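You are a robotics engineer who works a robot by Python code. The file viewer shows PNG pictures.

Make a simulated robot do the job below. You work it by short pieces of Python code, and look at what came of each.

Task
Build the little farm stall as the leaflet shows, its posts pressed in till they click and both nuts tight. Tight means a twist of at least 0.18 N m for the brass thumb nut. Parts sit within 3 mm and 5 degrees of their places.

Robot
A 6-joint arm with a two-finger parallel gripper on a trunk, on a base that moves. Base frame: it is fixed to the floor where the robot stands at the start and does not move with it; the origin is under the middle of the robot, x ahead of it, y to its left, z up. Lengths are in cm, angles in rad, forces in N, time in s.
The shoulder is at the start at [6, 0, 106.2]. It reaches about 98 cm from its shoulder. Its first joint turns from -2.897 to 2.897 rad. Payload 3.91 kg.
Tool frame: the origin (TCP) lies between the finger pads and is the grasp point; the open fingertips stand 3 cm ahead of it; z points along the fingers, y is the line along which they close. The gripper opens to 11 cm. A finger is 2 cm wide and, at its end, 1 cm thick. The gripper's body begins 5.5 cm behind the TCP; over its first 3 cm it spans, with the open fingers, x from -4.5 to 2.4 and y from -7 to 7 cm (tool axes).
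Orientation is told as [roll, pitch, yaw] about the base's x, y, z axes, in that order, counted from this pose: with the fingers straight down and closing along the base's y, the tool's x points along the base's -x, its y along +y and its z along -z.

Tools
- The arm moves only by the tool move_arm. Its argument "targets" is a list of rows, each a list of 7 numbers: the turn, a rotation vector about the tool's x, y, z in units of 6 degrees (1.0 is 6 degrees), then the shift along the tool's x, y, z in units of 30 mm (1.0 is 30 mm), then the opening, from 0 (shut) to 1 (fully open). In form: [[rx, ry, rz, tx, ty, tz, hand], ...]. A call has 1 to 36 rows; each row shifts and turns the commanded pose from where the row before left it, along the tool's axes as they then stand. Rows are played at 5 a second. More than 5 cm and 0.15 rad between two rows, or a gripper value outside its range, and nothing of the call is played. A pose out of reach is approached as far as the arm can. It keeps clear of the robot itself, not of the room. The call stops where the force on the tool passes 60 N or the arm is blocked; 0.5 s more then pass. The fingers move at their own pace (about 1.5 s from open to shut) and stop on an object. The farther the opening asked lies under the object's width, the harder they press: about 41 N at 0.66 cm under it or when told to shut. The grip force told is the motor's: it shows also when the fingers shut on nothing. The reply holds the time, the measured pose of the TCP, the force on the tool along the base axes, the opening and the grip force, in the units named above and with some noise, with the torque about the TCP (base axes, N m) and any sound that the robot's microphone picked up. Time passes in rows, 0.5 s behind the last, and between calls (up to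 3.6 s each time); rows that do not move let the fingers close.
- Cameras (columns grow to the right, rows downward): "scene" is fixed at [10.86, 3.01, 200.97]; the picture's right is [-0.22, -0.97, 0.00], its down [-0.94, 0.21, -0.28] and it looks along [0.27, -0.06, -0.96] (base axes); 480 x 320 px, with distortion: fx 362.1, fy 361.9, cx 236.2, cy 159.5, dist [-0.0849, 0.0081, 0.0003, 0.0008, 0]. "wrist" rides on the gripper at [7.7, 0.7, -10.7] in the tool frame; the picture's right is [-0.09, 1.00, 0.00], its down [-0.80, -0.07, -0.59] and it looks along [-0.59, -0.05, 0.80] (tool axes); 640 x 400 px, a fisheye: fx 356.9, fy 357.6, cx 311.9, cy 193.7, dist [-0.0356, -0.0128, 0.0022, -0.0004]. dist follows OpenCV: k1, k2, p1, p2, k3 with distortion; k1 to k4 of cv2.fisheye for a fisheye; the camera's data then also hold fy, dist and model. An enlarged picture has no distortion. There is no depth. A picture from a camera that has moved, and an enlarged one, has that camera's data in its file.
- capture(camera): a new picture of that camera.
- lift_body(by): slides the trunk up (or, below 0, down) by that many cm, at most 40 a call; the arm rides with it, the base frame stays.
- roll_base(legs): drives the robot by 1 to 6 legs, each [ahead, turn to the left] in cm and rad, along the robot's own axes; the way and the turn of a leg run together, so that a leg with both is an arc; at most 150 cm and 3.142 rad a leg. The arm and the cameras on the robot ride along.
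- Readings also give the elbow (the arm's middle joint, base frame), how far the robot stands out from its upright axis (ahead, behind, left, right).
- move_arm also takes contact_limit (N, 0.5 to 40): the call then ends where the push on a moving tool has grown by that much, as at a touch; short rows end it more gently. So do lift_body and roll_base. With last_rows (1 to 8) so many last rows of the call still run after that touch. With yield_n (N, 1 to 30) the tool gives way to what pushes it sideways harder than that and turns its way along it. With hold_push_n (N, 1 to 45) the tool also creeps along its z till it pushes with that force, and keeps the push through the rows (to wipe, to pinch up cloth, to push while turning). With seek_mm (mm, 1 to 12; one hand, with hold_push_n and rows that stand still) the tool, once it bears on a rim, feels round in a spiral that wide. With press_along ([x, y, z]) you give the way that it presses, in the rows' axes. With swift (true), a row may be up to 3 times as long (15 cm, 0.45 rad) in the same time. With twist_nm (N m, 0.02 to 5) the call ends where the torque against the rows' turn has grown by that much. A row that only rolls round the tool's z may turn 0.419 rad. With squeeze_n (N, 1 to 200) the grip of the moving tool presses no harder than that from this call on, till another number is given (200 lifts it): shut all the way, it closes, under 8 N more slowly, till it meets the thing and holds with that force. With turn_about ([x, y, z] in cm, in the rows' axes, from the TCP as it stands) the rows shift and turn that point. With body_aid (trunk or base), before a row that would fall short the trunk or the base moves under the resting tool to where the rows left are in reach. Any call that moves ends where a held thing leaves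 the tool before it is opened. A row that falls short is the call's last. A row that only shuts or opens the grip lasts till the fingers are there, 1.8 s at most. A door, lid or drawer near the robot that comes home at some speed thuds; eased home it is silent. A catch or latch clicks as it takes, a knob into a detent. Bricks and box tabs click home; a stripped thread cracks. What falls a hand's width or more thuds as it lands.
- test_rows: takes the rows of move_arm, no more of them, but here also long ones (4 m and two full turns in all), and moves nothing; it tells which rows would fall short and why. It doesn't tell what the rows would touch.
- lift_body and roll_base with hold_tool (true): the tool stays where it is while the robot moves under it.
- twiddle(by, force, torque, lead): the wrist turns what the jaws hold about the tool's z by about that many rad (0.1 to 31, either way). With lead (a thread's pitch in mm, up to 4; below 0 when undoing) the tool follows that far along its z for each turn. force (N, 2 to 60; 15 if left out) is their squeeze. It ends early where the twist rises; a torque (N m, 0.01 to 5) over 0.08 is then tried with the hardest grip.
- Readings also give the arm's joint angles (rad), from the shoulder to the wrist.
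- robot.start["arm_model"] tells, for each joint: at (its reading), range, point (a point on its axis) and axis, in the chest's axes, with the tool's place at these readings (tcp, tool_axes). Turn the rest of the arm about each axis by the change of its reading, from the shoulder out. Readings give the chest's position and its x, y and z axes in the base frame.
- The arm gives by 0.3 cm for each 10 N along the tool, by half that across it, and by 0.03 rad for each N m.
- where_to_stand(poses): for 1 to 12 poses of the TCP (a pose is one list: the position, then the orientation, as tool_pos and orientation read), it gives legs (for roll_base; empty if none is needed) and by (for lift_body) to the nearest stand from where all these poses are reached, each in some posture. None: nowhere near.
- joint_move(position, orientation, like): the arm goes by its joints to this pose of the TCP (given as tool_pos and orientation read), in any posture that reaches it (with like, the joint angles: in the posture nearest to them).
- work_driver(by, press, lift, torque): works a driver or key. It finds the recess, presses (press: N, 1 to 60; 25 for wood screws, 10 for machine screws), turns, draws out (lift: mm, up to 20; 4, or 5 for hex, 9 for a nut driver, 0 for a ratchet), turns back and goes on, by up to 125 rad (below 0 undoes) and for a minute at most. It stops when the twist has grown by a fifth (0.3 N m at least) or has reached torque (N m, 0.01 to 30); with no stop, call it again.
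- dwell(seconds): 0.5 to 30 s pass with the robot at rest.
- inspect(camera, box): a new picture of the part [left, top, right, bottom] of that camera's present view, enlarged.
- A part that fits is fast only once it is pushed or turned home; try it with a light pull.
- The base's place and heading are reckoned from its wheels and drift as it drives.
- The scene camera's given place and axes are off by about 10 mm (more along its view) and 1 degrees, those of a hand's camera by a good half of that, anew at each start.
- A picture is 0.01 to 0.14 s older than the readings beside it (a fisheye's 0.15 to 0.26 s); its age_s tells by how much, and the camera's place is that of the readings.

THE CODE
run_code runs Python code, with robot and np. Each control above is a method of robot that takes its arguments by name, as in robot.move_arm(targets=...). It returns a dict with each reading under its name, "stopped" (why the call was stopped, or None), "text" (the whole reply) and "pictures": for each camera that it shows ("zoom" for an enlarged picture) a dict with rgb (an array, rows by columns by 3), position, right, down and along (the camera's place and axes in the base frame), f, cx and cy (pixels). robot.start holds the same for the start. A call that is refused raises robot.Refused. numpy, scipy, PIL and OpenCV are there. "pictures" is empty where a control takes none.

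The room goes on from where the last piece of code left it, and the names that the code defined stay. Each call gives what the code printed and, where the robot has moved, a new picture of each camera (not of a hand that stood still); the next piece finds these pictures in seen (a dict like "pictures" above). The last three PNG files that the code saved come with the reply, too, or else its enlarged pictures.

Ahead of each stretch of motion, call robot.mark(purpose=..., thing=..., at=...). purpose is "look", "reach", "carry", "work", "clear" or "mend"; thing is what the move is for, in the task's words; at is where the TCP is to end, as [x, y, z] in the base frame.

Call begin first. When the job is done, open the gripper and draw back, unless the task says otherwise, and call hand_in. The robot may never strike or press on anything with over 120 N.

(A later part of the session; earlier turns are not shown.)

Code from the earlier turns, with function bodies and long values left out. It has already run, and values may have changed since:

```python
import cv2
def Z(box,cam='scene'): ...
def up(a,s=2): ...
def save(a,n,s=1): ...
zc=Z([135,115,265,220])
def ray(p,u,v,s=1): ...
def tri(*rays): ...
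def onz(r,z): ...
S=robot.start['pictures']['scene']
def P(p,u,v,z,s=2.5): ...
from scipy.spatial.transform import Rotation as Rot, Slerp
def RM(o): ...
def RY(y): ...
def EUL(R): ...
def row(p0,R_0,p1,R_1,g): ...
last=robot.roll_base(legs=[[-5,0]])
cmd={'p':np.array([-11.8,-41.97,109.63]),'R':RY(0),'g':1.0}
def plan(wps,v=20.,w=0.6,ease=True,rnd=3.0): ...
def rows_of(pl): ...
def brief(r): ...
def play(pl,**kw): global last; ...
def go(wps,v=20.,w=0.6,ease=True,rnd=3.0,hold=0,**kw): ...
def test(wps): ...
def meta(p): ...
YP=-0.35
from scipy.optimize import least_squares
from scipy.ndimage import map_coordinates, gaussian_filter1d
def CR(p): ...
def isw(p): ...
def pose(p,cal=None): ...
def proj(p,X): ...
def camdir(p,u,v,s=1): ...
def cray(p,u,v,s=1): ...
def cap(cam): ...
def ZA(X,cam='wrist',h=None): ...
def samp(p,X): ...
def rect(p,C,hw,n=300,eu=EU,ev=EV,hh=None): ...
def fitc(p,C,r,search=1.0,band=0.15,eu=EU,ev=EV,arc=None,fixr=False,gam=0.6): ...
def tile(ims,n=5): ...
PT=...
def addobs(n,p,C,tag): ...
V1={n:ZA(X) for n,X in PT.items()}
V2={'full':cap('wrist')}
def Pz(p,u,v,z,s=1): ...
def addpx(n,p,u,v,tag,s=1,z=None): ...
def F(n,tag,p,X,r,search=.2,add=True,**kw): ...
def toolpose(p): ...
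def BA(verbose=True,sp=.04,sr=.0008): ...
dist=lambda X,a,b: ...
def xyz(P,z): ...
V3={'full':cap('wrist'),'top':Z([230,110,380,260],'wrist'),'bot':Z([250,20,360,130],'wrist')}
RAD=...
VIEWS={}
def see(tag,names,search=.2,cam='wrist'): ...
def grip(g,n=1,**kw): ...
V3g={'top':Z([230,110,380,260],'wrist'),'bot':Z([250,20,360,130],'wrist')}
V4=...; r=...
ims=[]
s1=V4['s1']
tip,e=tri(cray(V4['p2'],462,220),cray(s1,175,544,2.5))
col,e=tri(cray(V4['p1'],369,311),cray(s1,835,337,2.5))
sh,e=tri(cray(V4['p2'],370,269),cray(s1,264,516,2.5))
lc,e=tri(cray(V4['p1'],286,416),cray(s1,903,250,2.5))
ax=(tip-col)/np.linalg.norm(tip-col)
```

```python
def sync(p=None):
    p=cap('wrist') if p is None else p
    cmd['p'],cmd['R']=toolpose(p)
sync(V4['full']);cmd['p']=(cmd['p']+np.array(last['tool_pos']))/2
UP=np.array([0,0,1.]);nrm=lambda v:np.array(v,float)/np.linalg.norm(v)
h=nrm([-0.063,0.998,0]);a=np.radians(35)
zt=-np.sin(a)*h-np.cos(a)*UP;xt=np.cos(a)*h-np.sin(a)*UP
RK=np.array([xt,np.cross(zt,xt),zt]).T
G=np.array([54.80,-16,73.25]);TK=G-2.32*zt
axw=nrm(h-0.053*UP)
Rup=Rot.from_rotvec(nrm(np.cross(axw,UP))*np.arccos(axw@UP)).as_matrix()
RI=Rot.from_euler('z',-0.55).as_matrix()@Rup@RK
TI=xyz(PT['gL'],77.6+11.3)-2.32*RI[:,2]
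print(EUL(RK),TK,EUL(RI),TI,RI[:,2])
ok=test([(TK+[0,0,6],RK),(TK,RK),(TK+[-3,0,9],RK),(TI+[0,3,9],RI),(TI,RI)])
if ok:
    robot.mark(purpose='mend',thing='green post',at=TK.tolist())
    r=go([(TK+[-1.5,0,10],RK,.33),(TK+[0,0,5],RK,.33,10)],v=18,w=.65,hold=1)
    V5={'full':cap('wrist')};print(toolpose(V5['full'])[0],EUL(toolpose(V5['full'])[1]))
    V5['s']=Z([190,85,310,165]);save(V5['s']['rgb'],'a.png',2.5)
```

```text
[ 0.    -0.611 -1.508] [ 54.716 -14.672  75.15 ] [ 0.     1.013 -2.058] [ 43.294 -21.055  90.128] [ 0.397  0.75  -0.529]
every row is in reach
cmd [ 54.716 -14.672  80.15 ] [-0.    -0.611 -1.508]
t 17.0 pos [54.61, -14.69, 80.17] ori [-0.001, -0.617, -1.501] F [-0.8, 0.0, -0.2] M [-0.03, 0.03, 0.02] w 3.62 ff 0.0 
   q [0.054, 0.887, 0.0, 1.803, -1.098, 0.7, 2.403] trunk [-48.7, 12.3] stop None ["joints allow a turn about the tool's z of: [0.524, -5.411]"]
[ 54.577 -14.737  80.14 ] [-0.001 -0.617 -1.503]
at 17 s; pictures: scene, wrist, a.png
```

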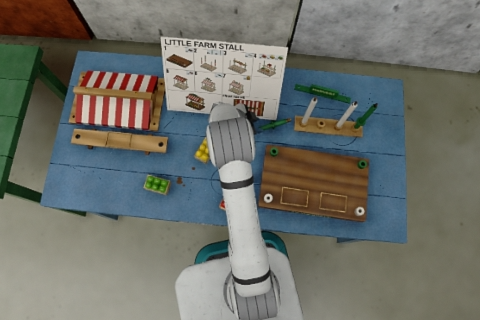

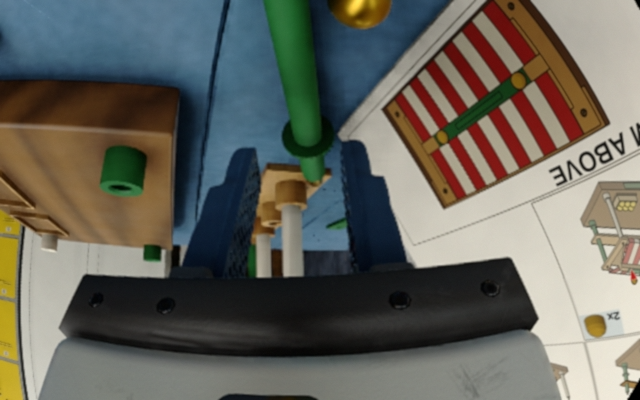

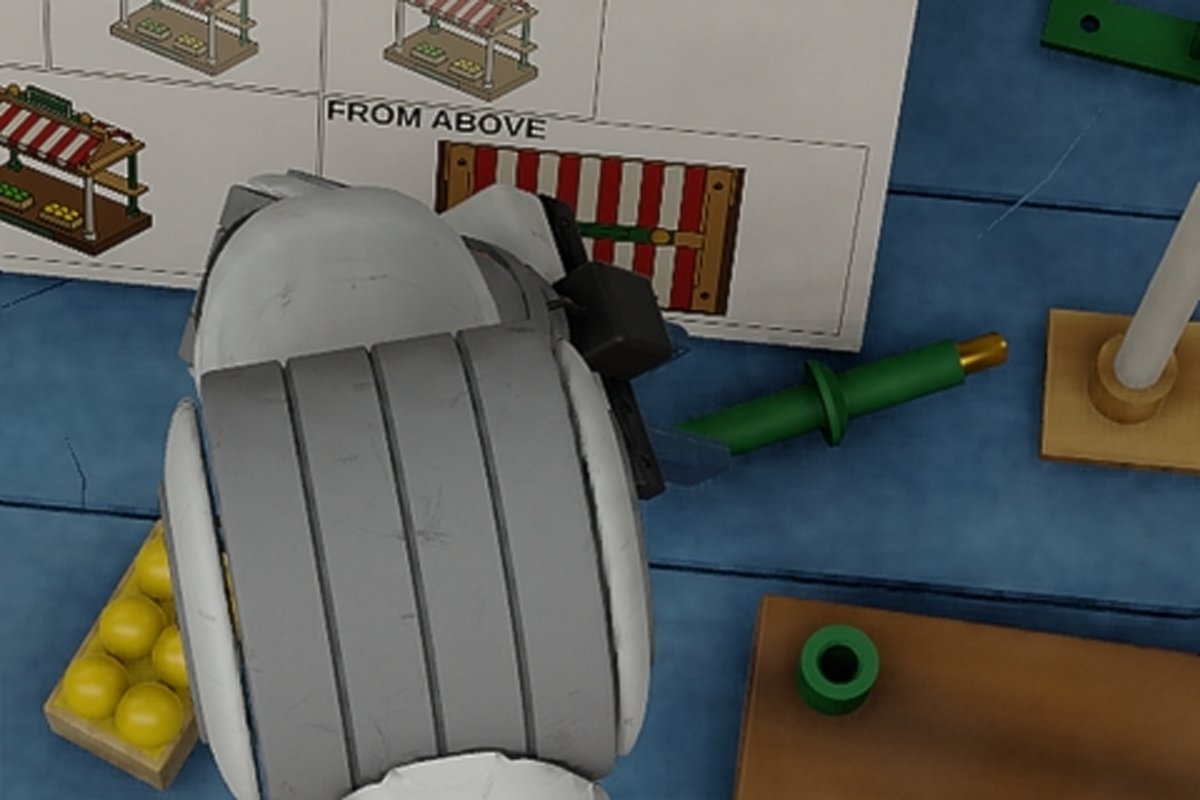

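```python
V5['c']=Z([255,90,365,200],'wrist');V5['t']=Z([240,0,400,100],'wrist');V5['s2']=Z([255,105,327,153])
def overlay(p,pts,col=(255,0,255),im=None):
    im=p['rgb'].copy() if im is None else im
    for q in proj(p,np.array(pts)):
        if np.isfinite(q).all() and abs(q).max()<5000: cv2.circle(im,(int(round(q[0])),int(round(q[1]))),1,col,-1)
    return im
def circ(C,r,axis=UP,n=40):
    axis=nrm(axis);e1=nrm(np.cross(axis,[1,0.1,0]));e2=np.cross(axis,e1);t=np.linspace(0,2*np.pi,n,endpoint=False)
    return np.array(C)+r*(np.cos(t)[:,None]*e1+np.sin(t)[:,None]*e2)
def cyl_edges(p,A,d,ss,r=.9,band=.3):
    o,_=pose(p);n=nrm(np.cross(d,A-o));out=[]
    H,Wd=p['rgb'].shape[:2]
    for s in ss:
        for sg in (-1,1):
            rs=np.linspace(r-band,r+band,121);X=A+s*d+sg*rs[:,None]*n
            uv=proj(p,X)
            if uv.min()<1 or uv[:,0].max()>Wd-2 or uv[:,1].max()>H-2: continue
            I=(samp(p,X)/255)**.6;g=np.linalg.norm(gaussian_filter1d(I,4,axis=0,order=1,mode='nearest'),axis=-1)
            out.append((o,nrm(X[g.argmax()]-o),X[g.argmax()]))
    return out
def fit_axis(E,A,d,r=.9):
    e1=nrm(np.cross(d,[1,0.1,0]));e2=np.cross(d,e1);O=np.array([e[0] for e in E]);D=np.array([e[1] for e in E])
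    def f(x):
        a=A+x[0]*e1+x[1]*e2;dd=nrm(d+x[2]*e1+x[3]*e2);n=np.cross(D,dd);n/=np.linalg.norm(n,axis=1)[:,None]
        return np.concatenate([np.abs(((a-O)*n).sum(1))-r,x*[.01,.01,.1,.1]])
    s=least_squares(f,np.zeros(4),loss='soft_l1',f_scale=.03);s=least_squares(f,s.x,loss='cauchy',f_scale=.015);x=s.x
    return A+x[0]*e1+x[1]*e2,nrm(d+x[2]*e1+x[3]*e2),float(np.median(np.abs(s.fun)))
E=[];
for p,ss in ((V5['c'],np.linspace(-4,0,8)),(V5['t'],np.linspace(-1,6,10)),(V4['p1'],np.linspace(-10,2,14)),(V4['p2'],np.linspace(0,7,8)),(V4['s1'],np.linspace(-5,7,14)),(V5['s2'],np.linspace(-11,-3,10))):
    E+=cyl_edges(p,G,axw,ss)
G2,ax2,e=fit_axis(E,G,axw);print(G2,ax2,e)
for n,p,u,v,s in (('tip',V4['s1'],175,544,2.5),('top',V4['s1'],264,516,2.5),('collar',V4['s1'],835,337,2.5),('bot',V5['s'],959,361,2.5),('peg',V5['s'],1005,347,2.5)):
    X,e=tri(cray(p,u,v,s),(G2,ax2));print(n,(X-G2)@ax2,e)
ims=[];see('v5',['gL'],.3)
addpx('lc',V4['p1'],286,416,'v4',z=72.4);addpx('lc',s1,903,250,'s',2.5)
save(tile([overlay(V5[k],[e[2] for e in E[:36]]) for k in ('c','t')],2),'a.png');save(V5['s2']['rgb'],'b.png',2.5);save(tile(ims,1),'c.png')
```

```text
[ 54.775 -15.984  73.576] [-0.068  0.994 -0.082] 0.0199755449709077
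tip 9.749183911125641 [0.006, 0.006]
top 7.645254318286996 [0.007, 0.007]
collar -5.850453002128729 [0.004, 0.004]
bot -11.302001074994902 [0.018, 0.018]
peg -13.114424171824927 [0.025, 0.025]
gL v5 [ 44.358 -19.07   77.581] 1.36 0.0046
at 17 s; pictures: a.png, b.png, c.png
```

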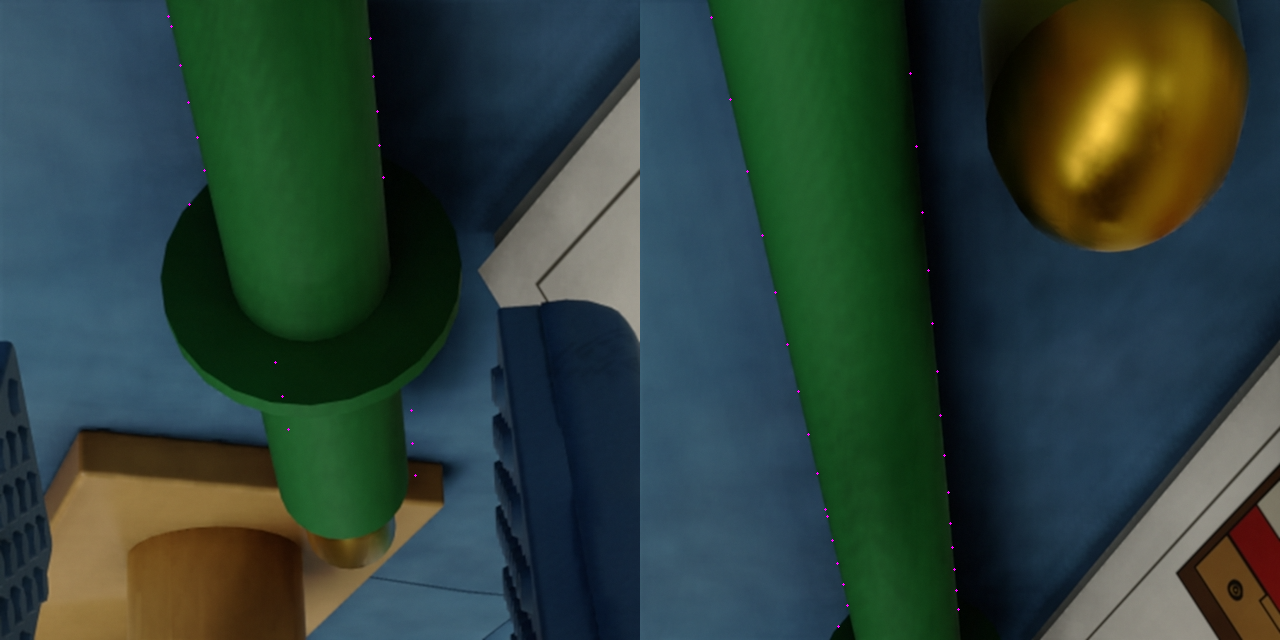

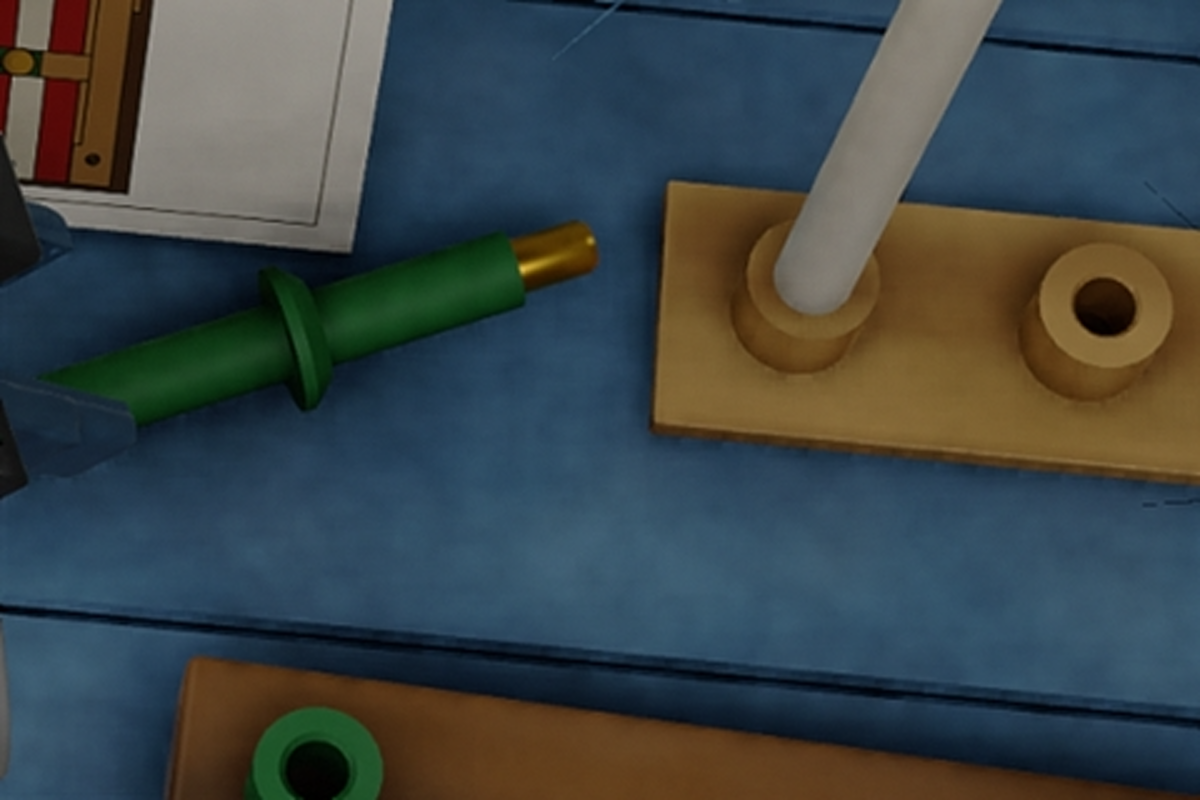

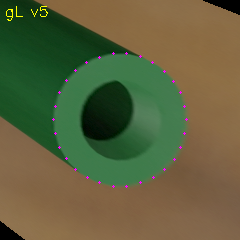

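```python
addpx('lc',V5['c'],479,271,'v5')
BA(False)
E=[]
for p,ss in ((V5['c'],np.linspace(-4,0,8)),(V5['t'],np.linspace(-1,6,10)),(V4['p1'],np.linspace(-10,2,14)),(V4['p2'],np.linspace(0,7,8)),(V4['s1'],np.linspace(-5,7,14)),(V5['s2'],np.linspace(-11,-3,10))):
    E+=cyl_edges(p,G,axw,ss)
G2,ax2,e=fit_axis(E,G,axw);print(G2,ax2,e)
for n in ('gL','gR','wL','wR','sL','g2t'): print(n,PT[n])
sync(V5['full'])
h=nrm([ax2[0],ax2[1],0]);zt=-np.sin(a)*h-np.cos(a)*UP;xt=np.cos(a)*h-np.sin(a)*UP
RK=np.array([xt,np.cross(zt,xt),zt]).T
TK=xyz(G2,73.25)-2.32*zt
r=go([(TK,RK,None)],v=5,contact_limit=5)
V6={'full':cap('wrist')};print(toolpose(V6['full'])[0],EUL(toolpose(V6['full'])[1]))
if not r['stopped']:
    r=grip(0,2)
    V6['c']=Z([230,90,390,250],'wrist');save(V6['c']['rgb'],'a.png')
```

```text
cost 15.370593223705606 n 243
w [  1.966   6.258 -11.045] [ 0.436 -0.481 -0.067] +- [1.445 1.189 1.465] [0.027 0.099 0.096]
s [-7.276  2.535  0.256] [ 0.48  -0.025 -0.001] +- [1.535 1.199 1.538] [0.144 0.217 0.146]
fing [0.962 0.029 2.991]
worst [('lc', 'v5', 0.092), ('lc', 's', 0.051), ('lc', 'v4', 0.046), ('g2b', 'v1', 0.012), ('g1b', 'v1', 0.012)]
[ 54.77  -15.985  73.569] [-0.067  0.994 -0.082] 0.02193179453352767
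gL [ 44.23  -19.334  77.535]
gR [ 32.582 -49.138  77.538]
wL [ 28.395 -13.151  77.537]
wR [ 16.752 -42.954  77.539]
sL [ 68.817 -36.453  72.368]
g2t [ 47.346 -52.391  93.564]
cmd [ 54.68  -14.657  75.15 ] [ 0.    -0.611 -1.503]
t 19.6 pos [54.81, -14.53, 75.26] ori [0.003, -0.606, -1.507] F [-0.3, 0.2, -0.4] M [0.04, 0.0, 0.0] w 3.62 ff 0.0 
   q [0.054, 0.99, 0.0, 1.763, -1.161, 0.663, 2.491] trunk [-48.7, 12.3] stop None ["joints allow a turn about the tool's z of: [0.524, -5.411]"]
[ 54.918 -14.599  75.419] [ 0.003 -0.608 -1.505]
cmd [ 54.68  -14.657  75.15 ] [ 0.    -0.611 -1.503]
t 20.6 pos [54.82, -14.53, 75.24] ori [0.003, -0.606, -1.507] F [0.8, 0.6, 0.2] M [0.01, -0.03, 0.01] w 1.64 ff 40.8 
   q [0.056, 0.99, 0.0, 1.761, -1.162, 0.663, 2.491] trunk [-48.7, 12.3] stop None ['mean force: [0.19, 0.22, 0.22]', "joints allow a turn about the tool's z of: [0.524, -5.411]"]
at 21 s; pictures: scene, wrist, a.png
```

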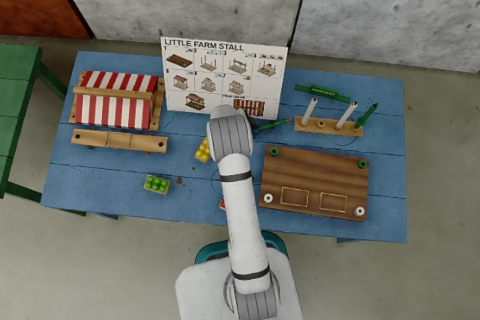

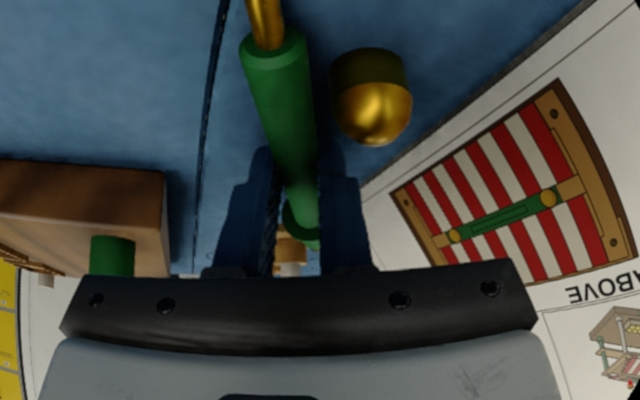

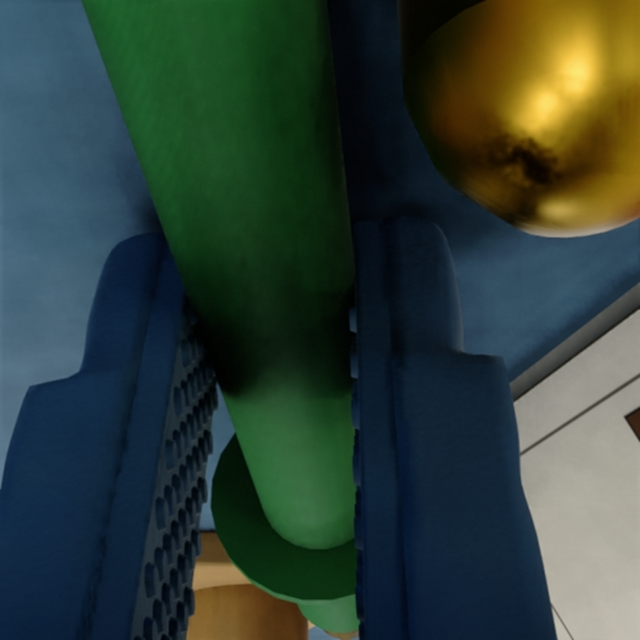

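```python
V6['full']=cap('wrist');V6['t']=Z([225,15,335,125],'wrist');V6['s']=Z([255,105,327,153])
tp,tR=toolpose(V6['full']);print(tp,EUL(tR))
E=cyl_edges(V6['t'],G2,ax2,np.linspace(4,7,8))+cyl_edges(V6['c'],G2,ax2,np.linspace(1.5,5,8))+cyl_edges(V6['s'],G2,ax2,np.linspace(-11,-2,12))
G3,ax3,e=fit_axis(E,G2,ax2);print(G3,ax3,e)
eu=nrm(np.cross(ax3,UP));ev=np.cross(ax3,eu)
ims=[];C=F('top','v6',V6['t'],G3+7.4*ax3,.9,search=.4,add=False,eu=eu,ev=ev)
Gt=tR.T@(G3-tp);At=tR.T@ax3;print('in tool',Gt,At,tR.T@(C-tp))
def align(R,At):
    w_=R@At;c=np.cross(w_,UP);return Rot.from_rotvec(nrm(c)*np.arctan2(np.linalg.norm(c),w_@UP)).as_matrix()@R
RI=Rot.from_euler('z',-0.55).as_matrix()@align(cmd['R'],At)
sl=Slerp([0,1],Rot.from_matrix([cmd['R'],RI]))
def wp(Gw,f,v=12): 
    R=sl(f).as_matrix();return (np.array(Gw,float)-R@Gt,R,None,v)
wps=[wp([54.3,-16,79],0,8),wp([49,-17,92.5],.62),wp(xyz(PT['gL'],92.0),1)]
pl=plan(wps,w=.5)
for p,R,g in pl[::2]: print(p+R@(Gt-13.1*At),p+R@(Gt+9.8*At))
robot.mark(purpose='mend',thing='green post',at=pl[-1][0].tolist())
r=play(pl+[pl[-1]])
V7={'full':cap('wrist'),'t':Z([225,15,335,125],'wrist'),'c':Z([245,170,355,280],'wrist'),'s':ZA(xyz(PT['gL'],88),'scene',36)}
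save(tile([V7['t']['rgb'],V7['c']['rgb']],2),'a.png');save(V7['s']['rgb'],'b.png',2.5);save(ims[0],'c.png')
```

```text
[ 54.929 -14.599  75.4  ] [ 0.003 -0.608 -1.505]
[ 55.014 -15.992  73.288] [-0.069  0.996 -0.058] 0.00462840807455378
top v6 [54.524 -8.612 72.997] 0.879 0.0045
in tool [ 0.062 -0.014  2.53 ] [ 0.852 -0.003 -0.523] [ 6.297 -0.009 -1.459]
[ 55.654 -29.096  74.135] [54.052 -6.295 72.749]
[ 55.473 -29.075  76.476] [53.871 -6.273 75.09 ]
[ 55.056 -29.186  79.44 ] [53.455 -6.384 78.054]
[ 53.69  -29.218  79.713] [53.085 -6.459 82.177]
[ 52.176 -28.924  79.732] [52.473 -6.99  86.308]
[ 50.805 -28.171  79.942] [51.791 -7.842 90.438]
[ 49.592 -27.009  80.433] [51.03  -9.003 94.509]
[ 48.495 -25.539  81.002] [ 50.13  -10.487  98.183]
[ 47.335 -23.975  80.686] [ 48.904 -12.399 100.382]
[ 46.165 -22.36   79.876] [ 47.409 -14.652 101.403]
[ 45.067 -20.722  79.135] [ 45.737 -17.127 101.741]
[ 44.32  -19.489  78.908] [ 44.404 -19.081 101.804]
cmd [ 43.234 -21.284  93.27 ] [-0.005  1.02  -2.055]
t 25.9 pos [43.33, -21.21, 93.17] ori [-0.01, 1.029, -2.066] F [-0.1, 0.1, -0.7] M [0.04, 0.02, 0.01] w 1.64 ff 41.0 
   q [0.822, 0.703, 0.0, 1.925, 1.014, 1.257, 0.513] trunk [-48.7, 12.3] stop None ["joints allow a turn about the tool's z of: [2.443, -3.491]"]
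at 26 s; pictures: scene, wrist, a.png, b.png, c.png
```

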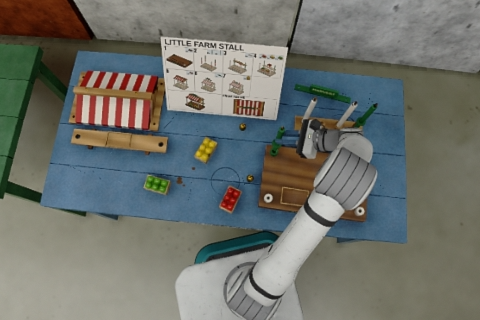

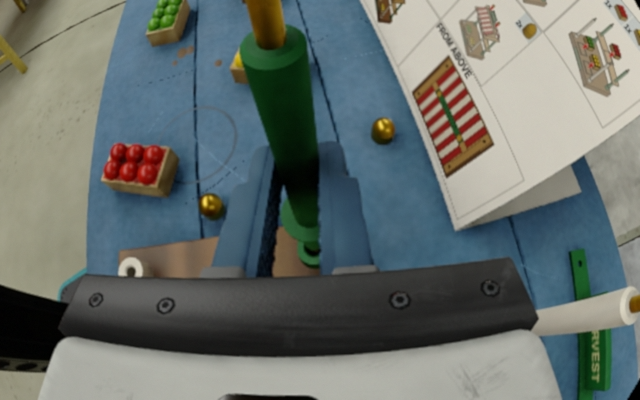

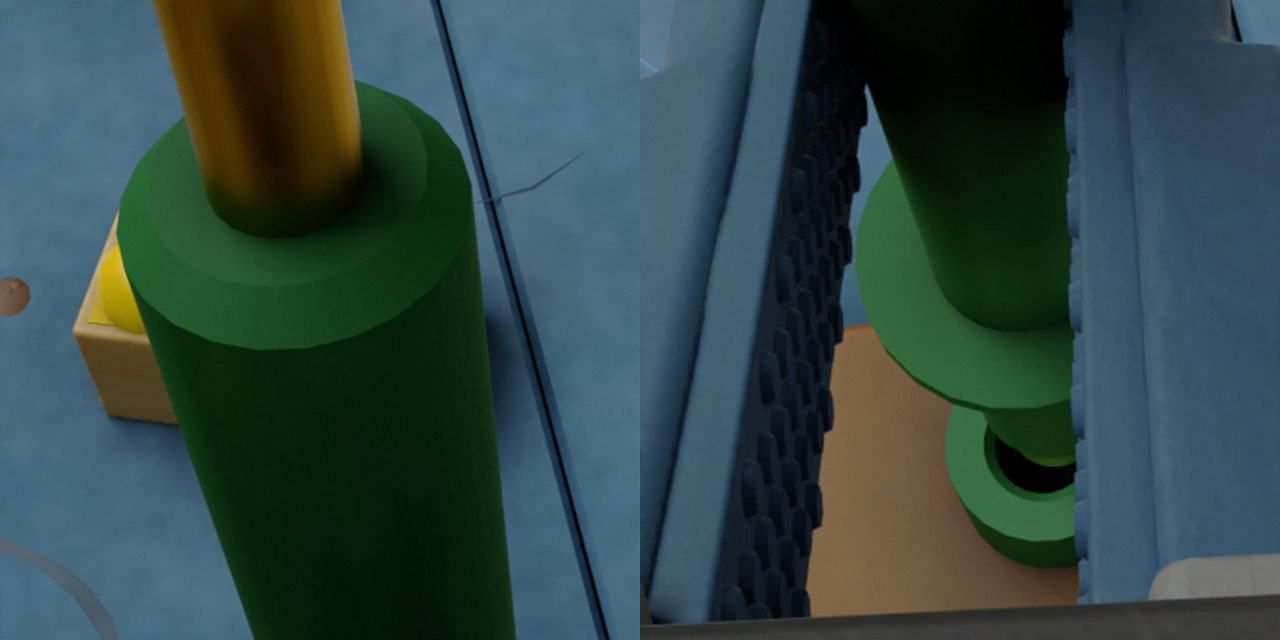

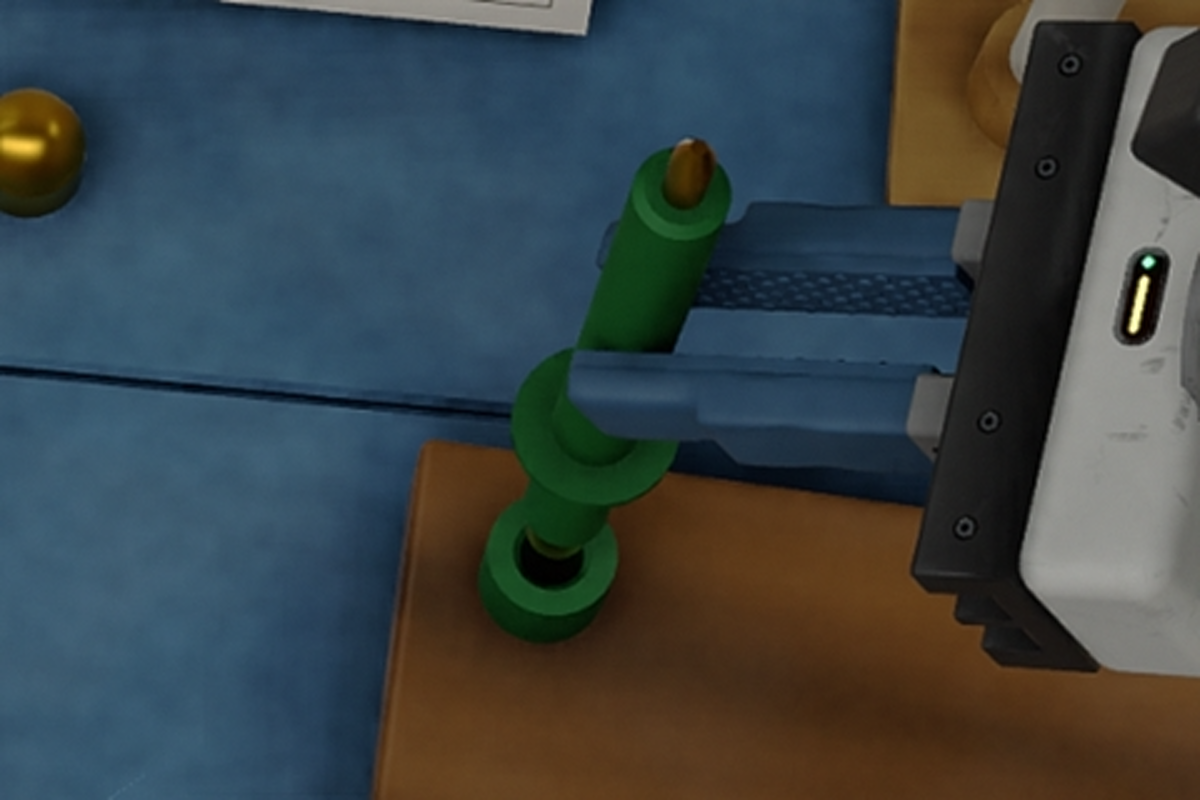

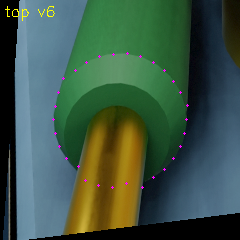

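```python
tp,tR=toolpose(V7['full']);print(tp,EUL(tR));Gw=tp+tR@Gt;Aw=tR@At;print('pred',Gw,Aw,Gw-13.1*Aw)
ims=[]
F('gL','v7',V7['c'],PT['gL'],1.4,search=.3,band=.1);see('v7',['wL','sL'],.3)
BA(False)
res={}
for n,s_,r_ in (('top',7.4,.9),('col',-5.85,1.65),('bot',-11.3,.9)):
    rs=[]
    for tag,p in (('s',V7['s']),('w',V7['t' if n=='top' else 'c'])):
        C=F(n,tag,p,Gw+s_*Aw,r_,search=.3 if n!='bot' else .15,add=False,band=.1);rs.append(cray(p,*proj(p,C)))
    res[n]=tri(*rs);print('  ->',res[n])
F('gL','s',V7['s'],PT['gL'],1.4,search=.1,band=.1,add=False);print(PT['gL'])
save(tile(ims),'a.png')
```

```text
[ 43.366 -21.162  93.195] [-0.01   1.028 -2.063]
pred [ 44.371 -19.207  91.941] [-0.001 -0.008  1.   ] [ 44.388 -19.104  78.842]
gL v7 [ 44.13  -19.037  77.535] 1.393 0.0073
wL v7 [ 28.3   -12.845  77.537] 1.398 0.005
sL v7 [ 68.671 -36.076  72.368] 0.372 0.004
cost 21.57305365484281 n 258
w [  1.617   7.694 -12.281] [ 0.425 -0.42  -0.302] +- [1.33  0.781 1.31 ] [0.023 0.049 0.07 ]
s [-6.928  1.541 -1.2  ] [ 0.548  0.081 -0.277] +- [1.393 0.935 1.346] [0.114 0.193 0.099]
fing [0.976 0.062 2.899]
worst [('lc', 'v5', 0.066), ('lc', 's', 0.047), ('lc', 'v4', 0.045), ('g1b', 'v1', 0.012), ('sR', 'v1', 0.011)]
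top s [ 44.316 -19.43   99.341] 0.893 0.0056
top w [ 44.329 -19.358  99.341] 0.904 0.0041
  -> (array([ 44.303, -19.417,  99.395]), [0.008, 0.008])
col s [ 44.297 -19.324  86.091] 1.686 0.0119
col w [ 44.221 -19.264  86.091] 1.7 0.0282
  -> (array([ 44.229, -19.303,  86.23 ]), [0.023, 0.023])
bot s [ 44.274 -19.287  80.642] 0.888 0.0131
bot w [ 44.277 -19.349  80.642] 0.861 0.0172
  -> (array([ 44.296, -19.311,  80.515]), [0.009, 0.009])
gL s [ 44.146 -19.283  77.726] 1.404 0.0084
[ 44.145 -19.256  77.726]
at 26 s; pictures: a.png
```

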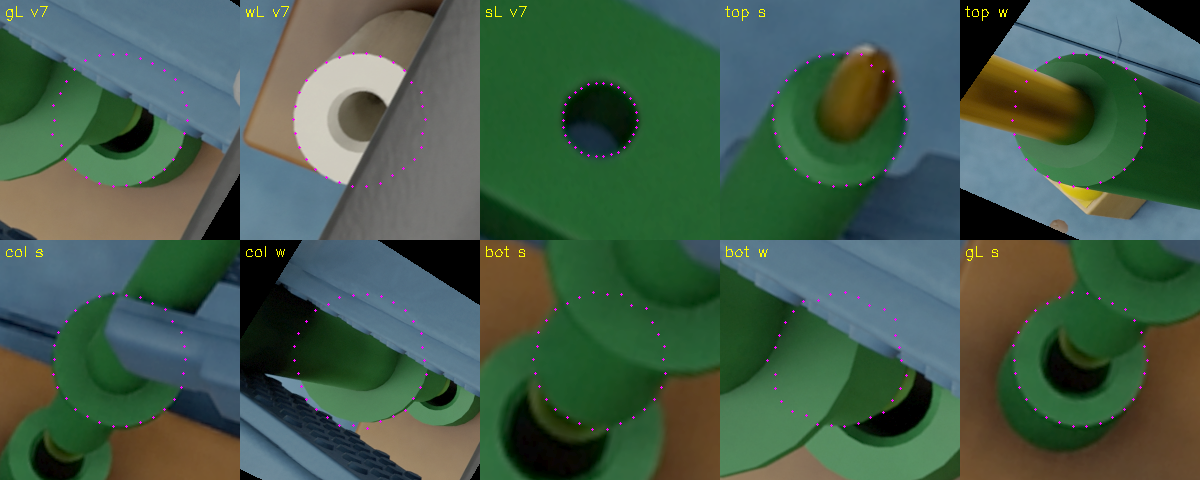

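```python
p=cmd['p'].copy();seat=p+[-.13,0.02,-2.88]
robot.mark(purpose='carry',thing='green post',at=seat.tolist())
r=go([(p+[-.13,.02,-.6],None,None),(seat,None,None)],v=2.5,rnd=.3,contact_limit=8)
V8={'full':cap('wrist'),'t':Z([225,15,335,125],'wrist'),'c':Z([245,170,355,280],'wrist'),'s':ZA(xyz(PT['gL'],88),'scene',36)}
print(toolpose(V8['full'])[0],EUL(toolpose(V8['full'])[1]))
save(np.hstack([V8['c']['rgb'],up(V8['s']['rgb'],2)]),'a.png')
```

```text
cmd [ 43.104 -21.264  90.39 ] [-0.005  1.02  -2.055]
t 27.9 pos [43.27, -21.27, 90.56] ori [-0.01, 1.029, -2.064] F [0.0, 0.3, 2.7] M [0.0, 0.0, 0.03] w 1.64 ff 40.6 
   q [0.824, 0.761, 0.0, 1.92, 1.028, 1.232, 0.466] trunk [-48.7, 12.3] stop None ["joints allow a turn about the tool's z of: [2.443, -3.316]"]
[ 43.171 -21.165  90.477] [-0.011  1.026 -2.064]
at 28 s; pictures: scene, wrist, a.png
```

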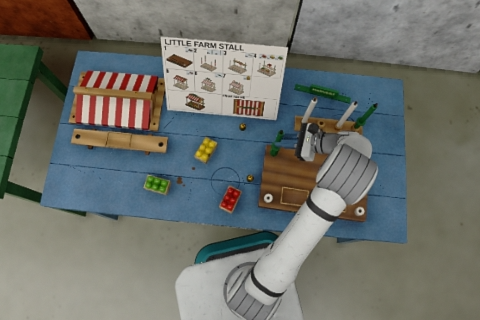

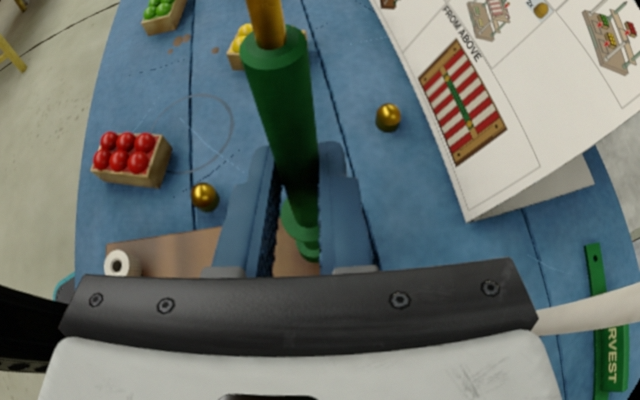

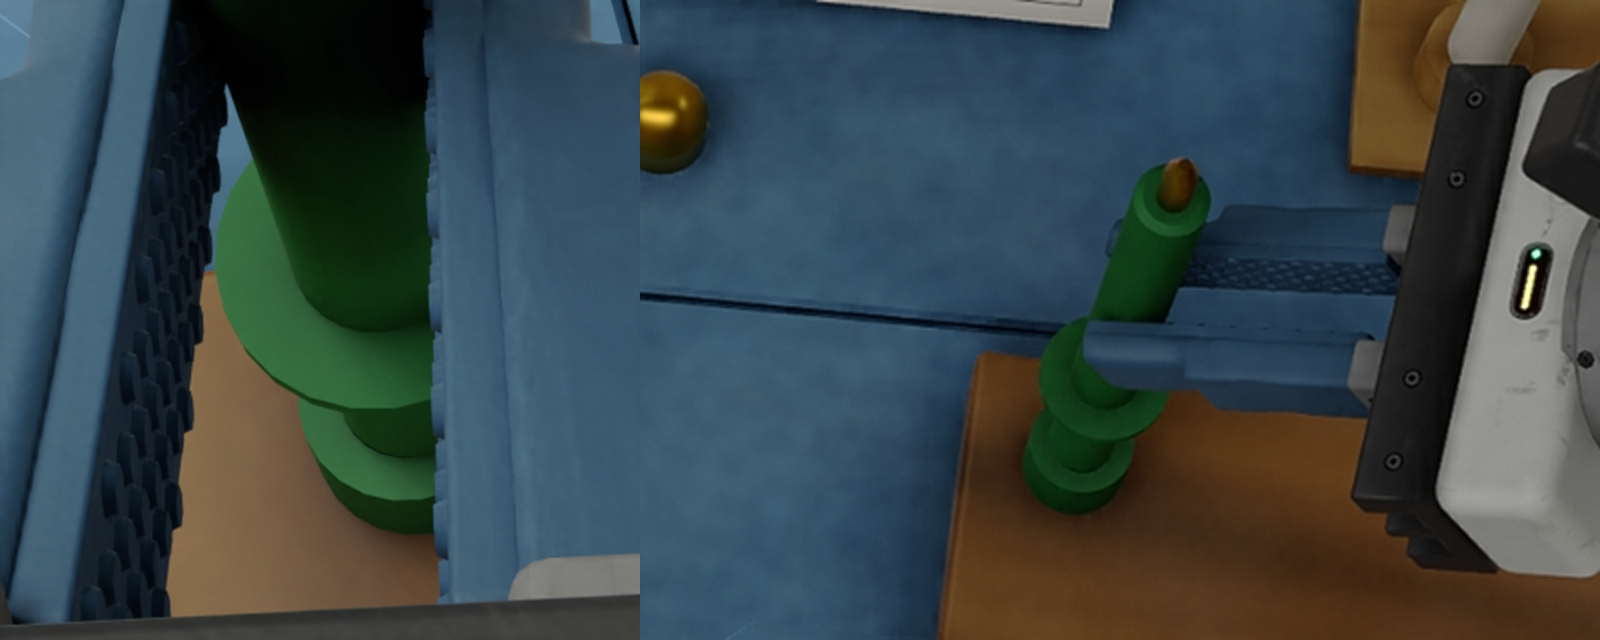

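```python
p=cmd['p'].copy()
robot.mark(purpose='work',thing='green post',at=(p+[0,0,-.3]).tolist())
r=go([(p+[0.04,0.08,-.7],None,None)],v=.8,ease=False,hold=1,contact_limit=28)
print(r.keys())
V9={'full':cap('wrist'),'t':Z([225,15,335,125],'wrist'),'c':Z([245,170,355,280],'wrist'),'s':ZA(xyz(PT['gL'],88),'scene',36)}
print(toolpose(V9['full'])[0],EUL(toolpose(V9['full'])[1]))
save(np.hstack([V9['c']['rgb'],up(V9['s']['rgb'],2)]),'a.png')
ims=[]
for V in (V8,V9):
    rs=[]
    for tag,p in (('s',V['s']),('w',V['t'])):
        C=F('top',tag,p,xyz(PT['gL'],96.55),.9,search=.5,add=False,band=.1);rs.append(cray(p,*proj(p,C)))
    print(tri(*rs))
```

```text
cmd [ 43.144 -21.184  89.69 ] [-0.005  1.02  -2.055]
t 29.3 pos [43.23, -21.09, 90.39] ori [-0.001, 1.037, -2.054] F [-1.8, 0.9, 21.3] M [0.18, -0.04, 0.03] w 1.64 ff 40.9 
   q [0.824, 0.77, 0.0, 1.916, 1.033, 1.236, 0.456] trunk [-48.7, 12.3] stop None ["joints allow a turn about the tool's z of: [2.443, -3.316]", 'heard: snap']
dict_keys(['stopped', 'text', 't', 'tool_pos', 'orientation', 'contact_force', 'ft_torque', 'grip_width', 'finger_force', 'joint angles', 'elbow', "joints allow a turn about the tool's z of", 'trunk travel left (down, up)', 'robot x, y, heading', 'stands out', 'chest position', 'chest axes', 'heard', 'pictures'])
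[ 43.052 -21.11   90.367] [-0.     1.037 -2.052]
top s [ 44.232 -19.444  96.55 ] 0.894 0.006
top w [ 44.169 -19.279  96.55 ] 0.914 0.0039
(array([ 44.154, -19.412,  96.686]), [0.029, 0.029])
top s [ 44.103 -19.313  96.55 ] 0.895 0.0062
top w [ 43.99  -19.276  96.55 ] 0.9 0.0035
(array([ 44.032, -19.3  ,  96.587]), [0.052, 0.052])
at 29 s; pictures: scene, wrist, a.png
```

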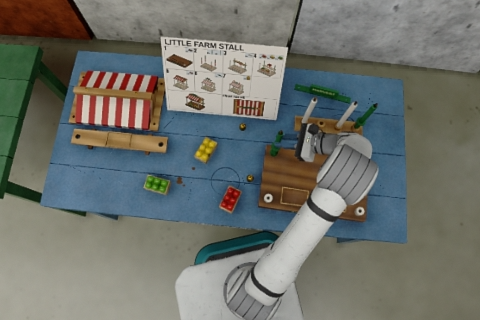

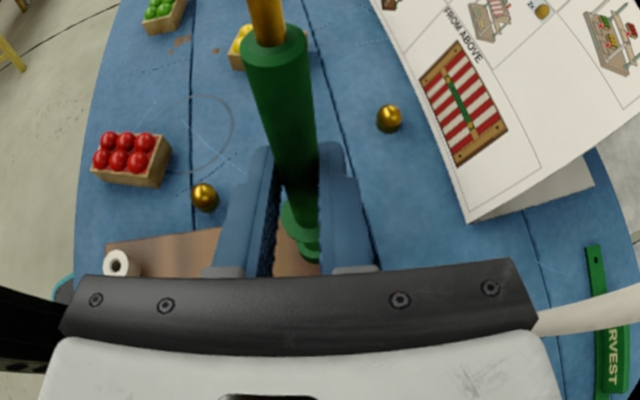

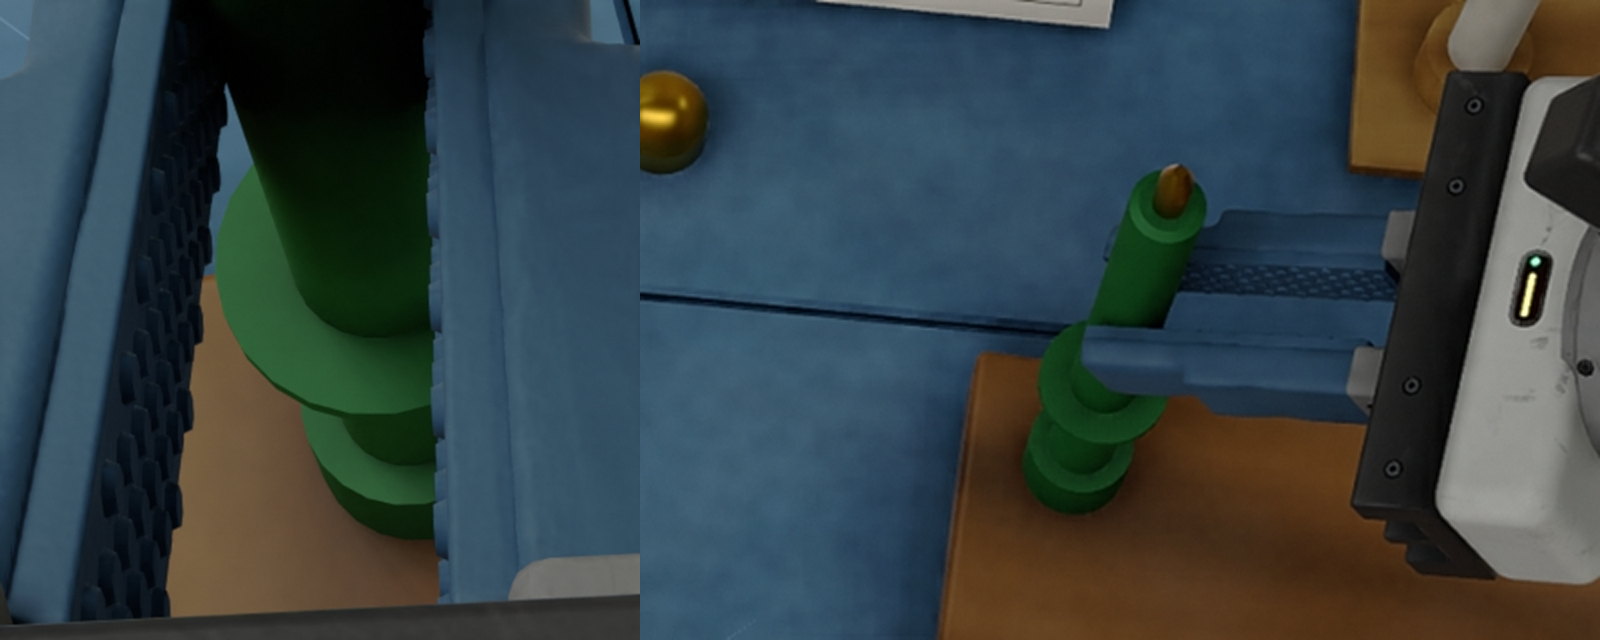

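```python
p=cmd['p'].copy()
r=go([(p+[0.0,-0.04,.82],None,None)],v=2,ease=False,hold=3)
```

```text
cmd [ 43.144 -21.224  90.51 ] [-0.005  1.02  -2.055]
t 30.6 pos [43.25, -21.07, 90.4] ori [-0.002, 1.035, -2.058] F [-2.1, 0.5, -4.1] M [0.14, -0.18, 0.08] w 1.64 ff 41.0 
   q [0.824, 0.764, 0.0, 1.922, 1.031, 1.234, 0.457] trunk [-48.7, 12.3] stop None ['mean force: [-3.42, 0.72, -4.33]', "joints allow a turn about the tool's z of: [2.443, -3.491]"]
at 31 s; pictures: scene, wrist
```

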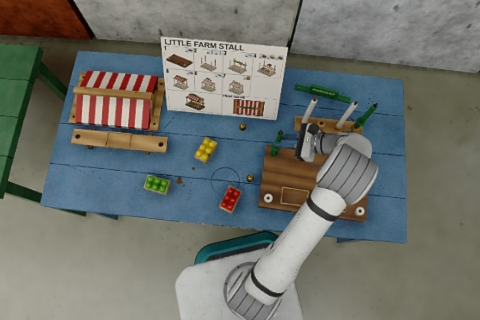

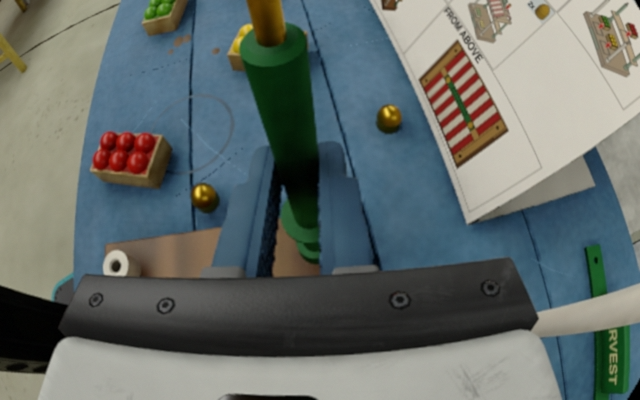

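```python
keep=dict(cmd)
cmd.update(p=np.array([51.566,-39.786,91.3]),R=RY(YP),g=0);p=cmd['p'].copy();tgt=np.array([44.223,-19.287,97.4])
pl=plan([(p+[0,0,3.5],None,None,7),(p+[0,0,6],None,None,12),([46.5,-35,99.5],None,None),(xyz(tgt,99.5),None,None),(tgt,None,None,8)],v=18,rnd=2)
for q,rw in zip(pl,rows_of(pl)): print(q[0],np.array(rw),round(np.linalg.norm(q[0][:2]-PT['w1t'][:2]),1))
cmd.update(keep)
```

```text
[ 51.566 -39.786  91.572] [ 0.     0.    -0.     0.     0.    -0.091  0.   ] 6.6
[ 51.566 -39.786  92.387] [ 0.     0.     0.     0.     0.    -0.272  0.   ] 6.6
[ 51.566 -39.786  93.708] [ 0.    0.    0.   -0.    0.   -0.44  0.  ] 6.6
[ 51.566 -39.786  95.348] [ 0.     0.     0.     0.    -0.    -0.547  0.   ] 6.6
[ 51.038 -39.288  97.346] [ 0.     0.     0.     0.222  0.096 -0.666  0.   ] 6.3
[ 48.77  -37.145  98.514] [ 0.     0.     0.     0.955  0.412 -0.389  0.   ] 6.0
[ 46.666 -34.606  99.388] [ 0.     0.     0.     0.949  0.555 -0.291  0.   ] 7.0
[ 45.952 -31.22   99.5  ] [ 0.     0.     0.     0.611  0.979 -0.037  0.   ] 8.0
[ 45.444 -27.71   99.5  ] [0.    0.    0.    0.561 1.041 0.    0.   ] 10.1
[ 44.935 -24.199  99.5  ] [0.    0.    0.    0.561 1.041 0.    0.   ] 12.8
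[ 44.433 -20.737  99.478] [0.    0.    0.    0.553 1.027 0.007 0.   ] 15.8
[ 44.225 -19.304  98.635] [0.    0.    0.    0.229 0.425 0.281 0.   ] 17.1
[ 44.223 -19.287  97.711] [0.    0.    0.    0.003 0.005 0.308 0.   ] 17.1
[ 44.223 -19.287  97.4  ] [0.    0.    0.    0.    0.    0.104 0.   ] 17.1
at 31 s; pictures: none, as the robot has not moved
```

```python
p=cmd['p'].copy();zt=cmd['R'][:,2].copy()
robot.mark(purpose='clear',thing='green post',at=(p-5*zt).tolist())
r=play([(p+[0,0,-.08],cmd['R'],.36)]*2)
p=cmd['p'].copy()
tgt=xyz(PT['g2t'],91.4)
Rm=Slerp([0,1],Rot.from_matrix([cmd['R'],RY(YP)]))(.5).as_matrix()
wps=[(p-5*zt,None,.36,10),([41,-38,103.5],Rm,.36),(xyz(tgt,103),RY(YP),.36),(xyz(tgt,100),RY(YP),.36,10)]
if test(wps):
    robot.mark(purpose='reach',thing='second green post',at=tgt.tolist())
    r=go(wps,v=18,w=.65,rnd=2)
    V10={'full':cap('wrist')};print(toolpose(V10['full'])[0],EUL(toolpose(V10['full'])[1]))
    ims=[];see('v10',['g2t','w2t','w1t','w2b','w1b','g1b','sR','sL'],.3);save(tile(ims),'a.png')
```

```text
cmd [ 43.144 -21.224  90.43 ] [-0.005  1.02  -2.055]
t 32.0 pos [43.34, -21.03, 90.47] ori [-0.017, 1.023, -2.065] F [0.0, 0.6, 0.9] M [-0.01, -0.01, -0.04] w 3.96 ff 0.0 
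   q [0.82, 0.759, 0.0, 1.918, 1.025, 1.229, 0.473] trunk [-48.7, 12.3] stop None ["joints allow a turn about the tool's z of: [2.443, -3.491]"]
every row is in reach
cmd [ 47.309 -52.32  100.   ] [ 0.    0.   -0.35]
t 36.9 pos [47.32, -52.23, 99.8] ori [0.006, -0.003, -0.356] F [0.4, 1.1, 0.3] M [-0.03, -0.02, -0.01] w 3.96 ff 0.1 
   q [0.846, 0.892, 0.0, 0.998, 0.005, 1.253, -0.494] trunk [-48.7, 12.3] stop None ["joints allow a turn about the tool's z of: [3.491, -2.443]"]
[ 47.256 -52.092  99.808] [ 0.005 -0.003 -0.353]
g2t v10 [ 47.21  -52.24   93.767] 0.904 0.0032
w2t v10 [ 49.319 -45.947  93.767] 0.907 0.0029
w1t v10 [ 53.532 -33.36   93.77 ] 0.903 0.0035
w2b v10 [ 49.337 -45.971  74.968] 1.5 0.0041
w1b v10 [ 53.543 -33.429  74.966] 1.499 0.0079
g1b v10 [ 51.439 -39.699  74.965] 1.502 0.0039
sR v10 [ 59.755 -53.021  72.566] 0.38 0.0039
sL v10 [ 68.741 -36.209  72.566] 0.376 0.004
at 37 s; pictures: scene, wrist, a.png
```

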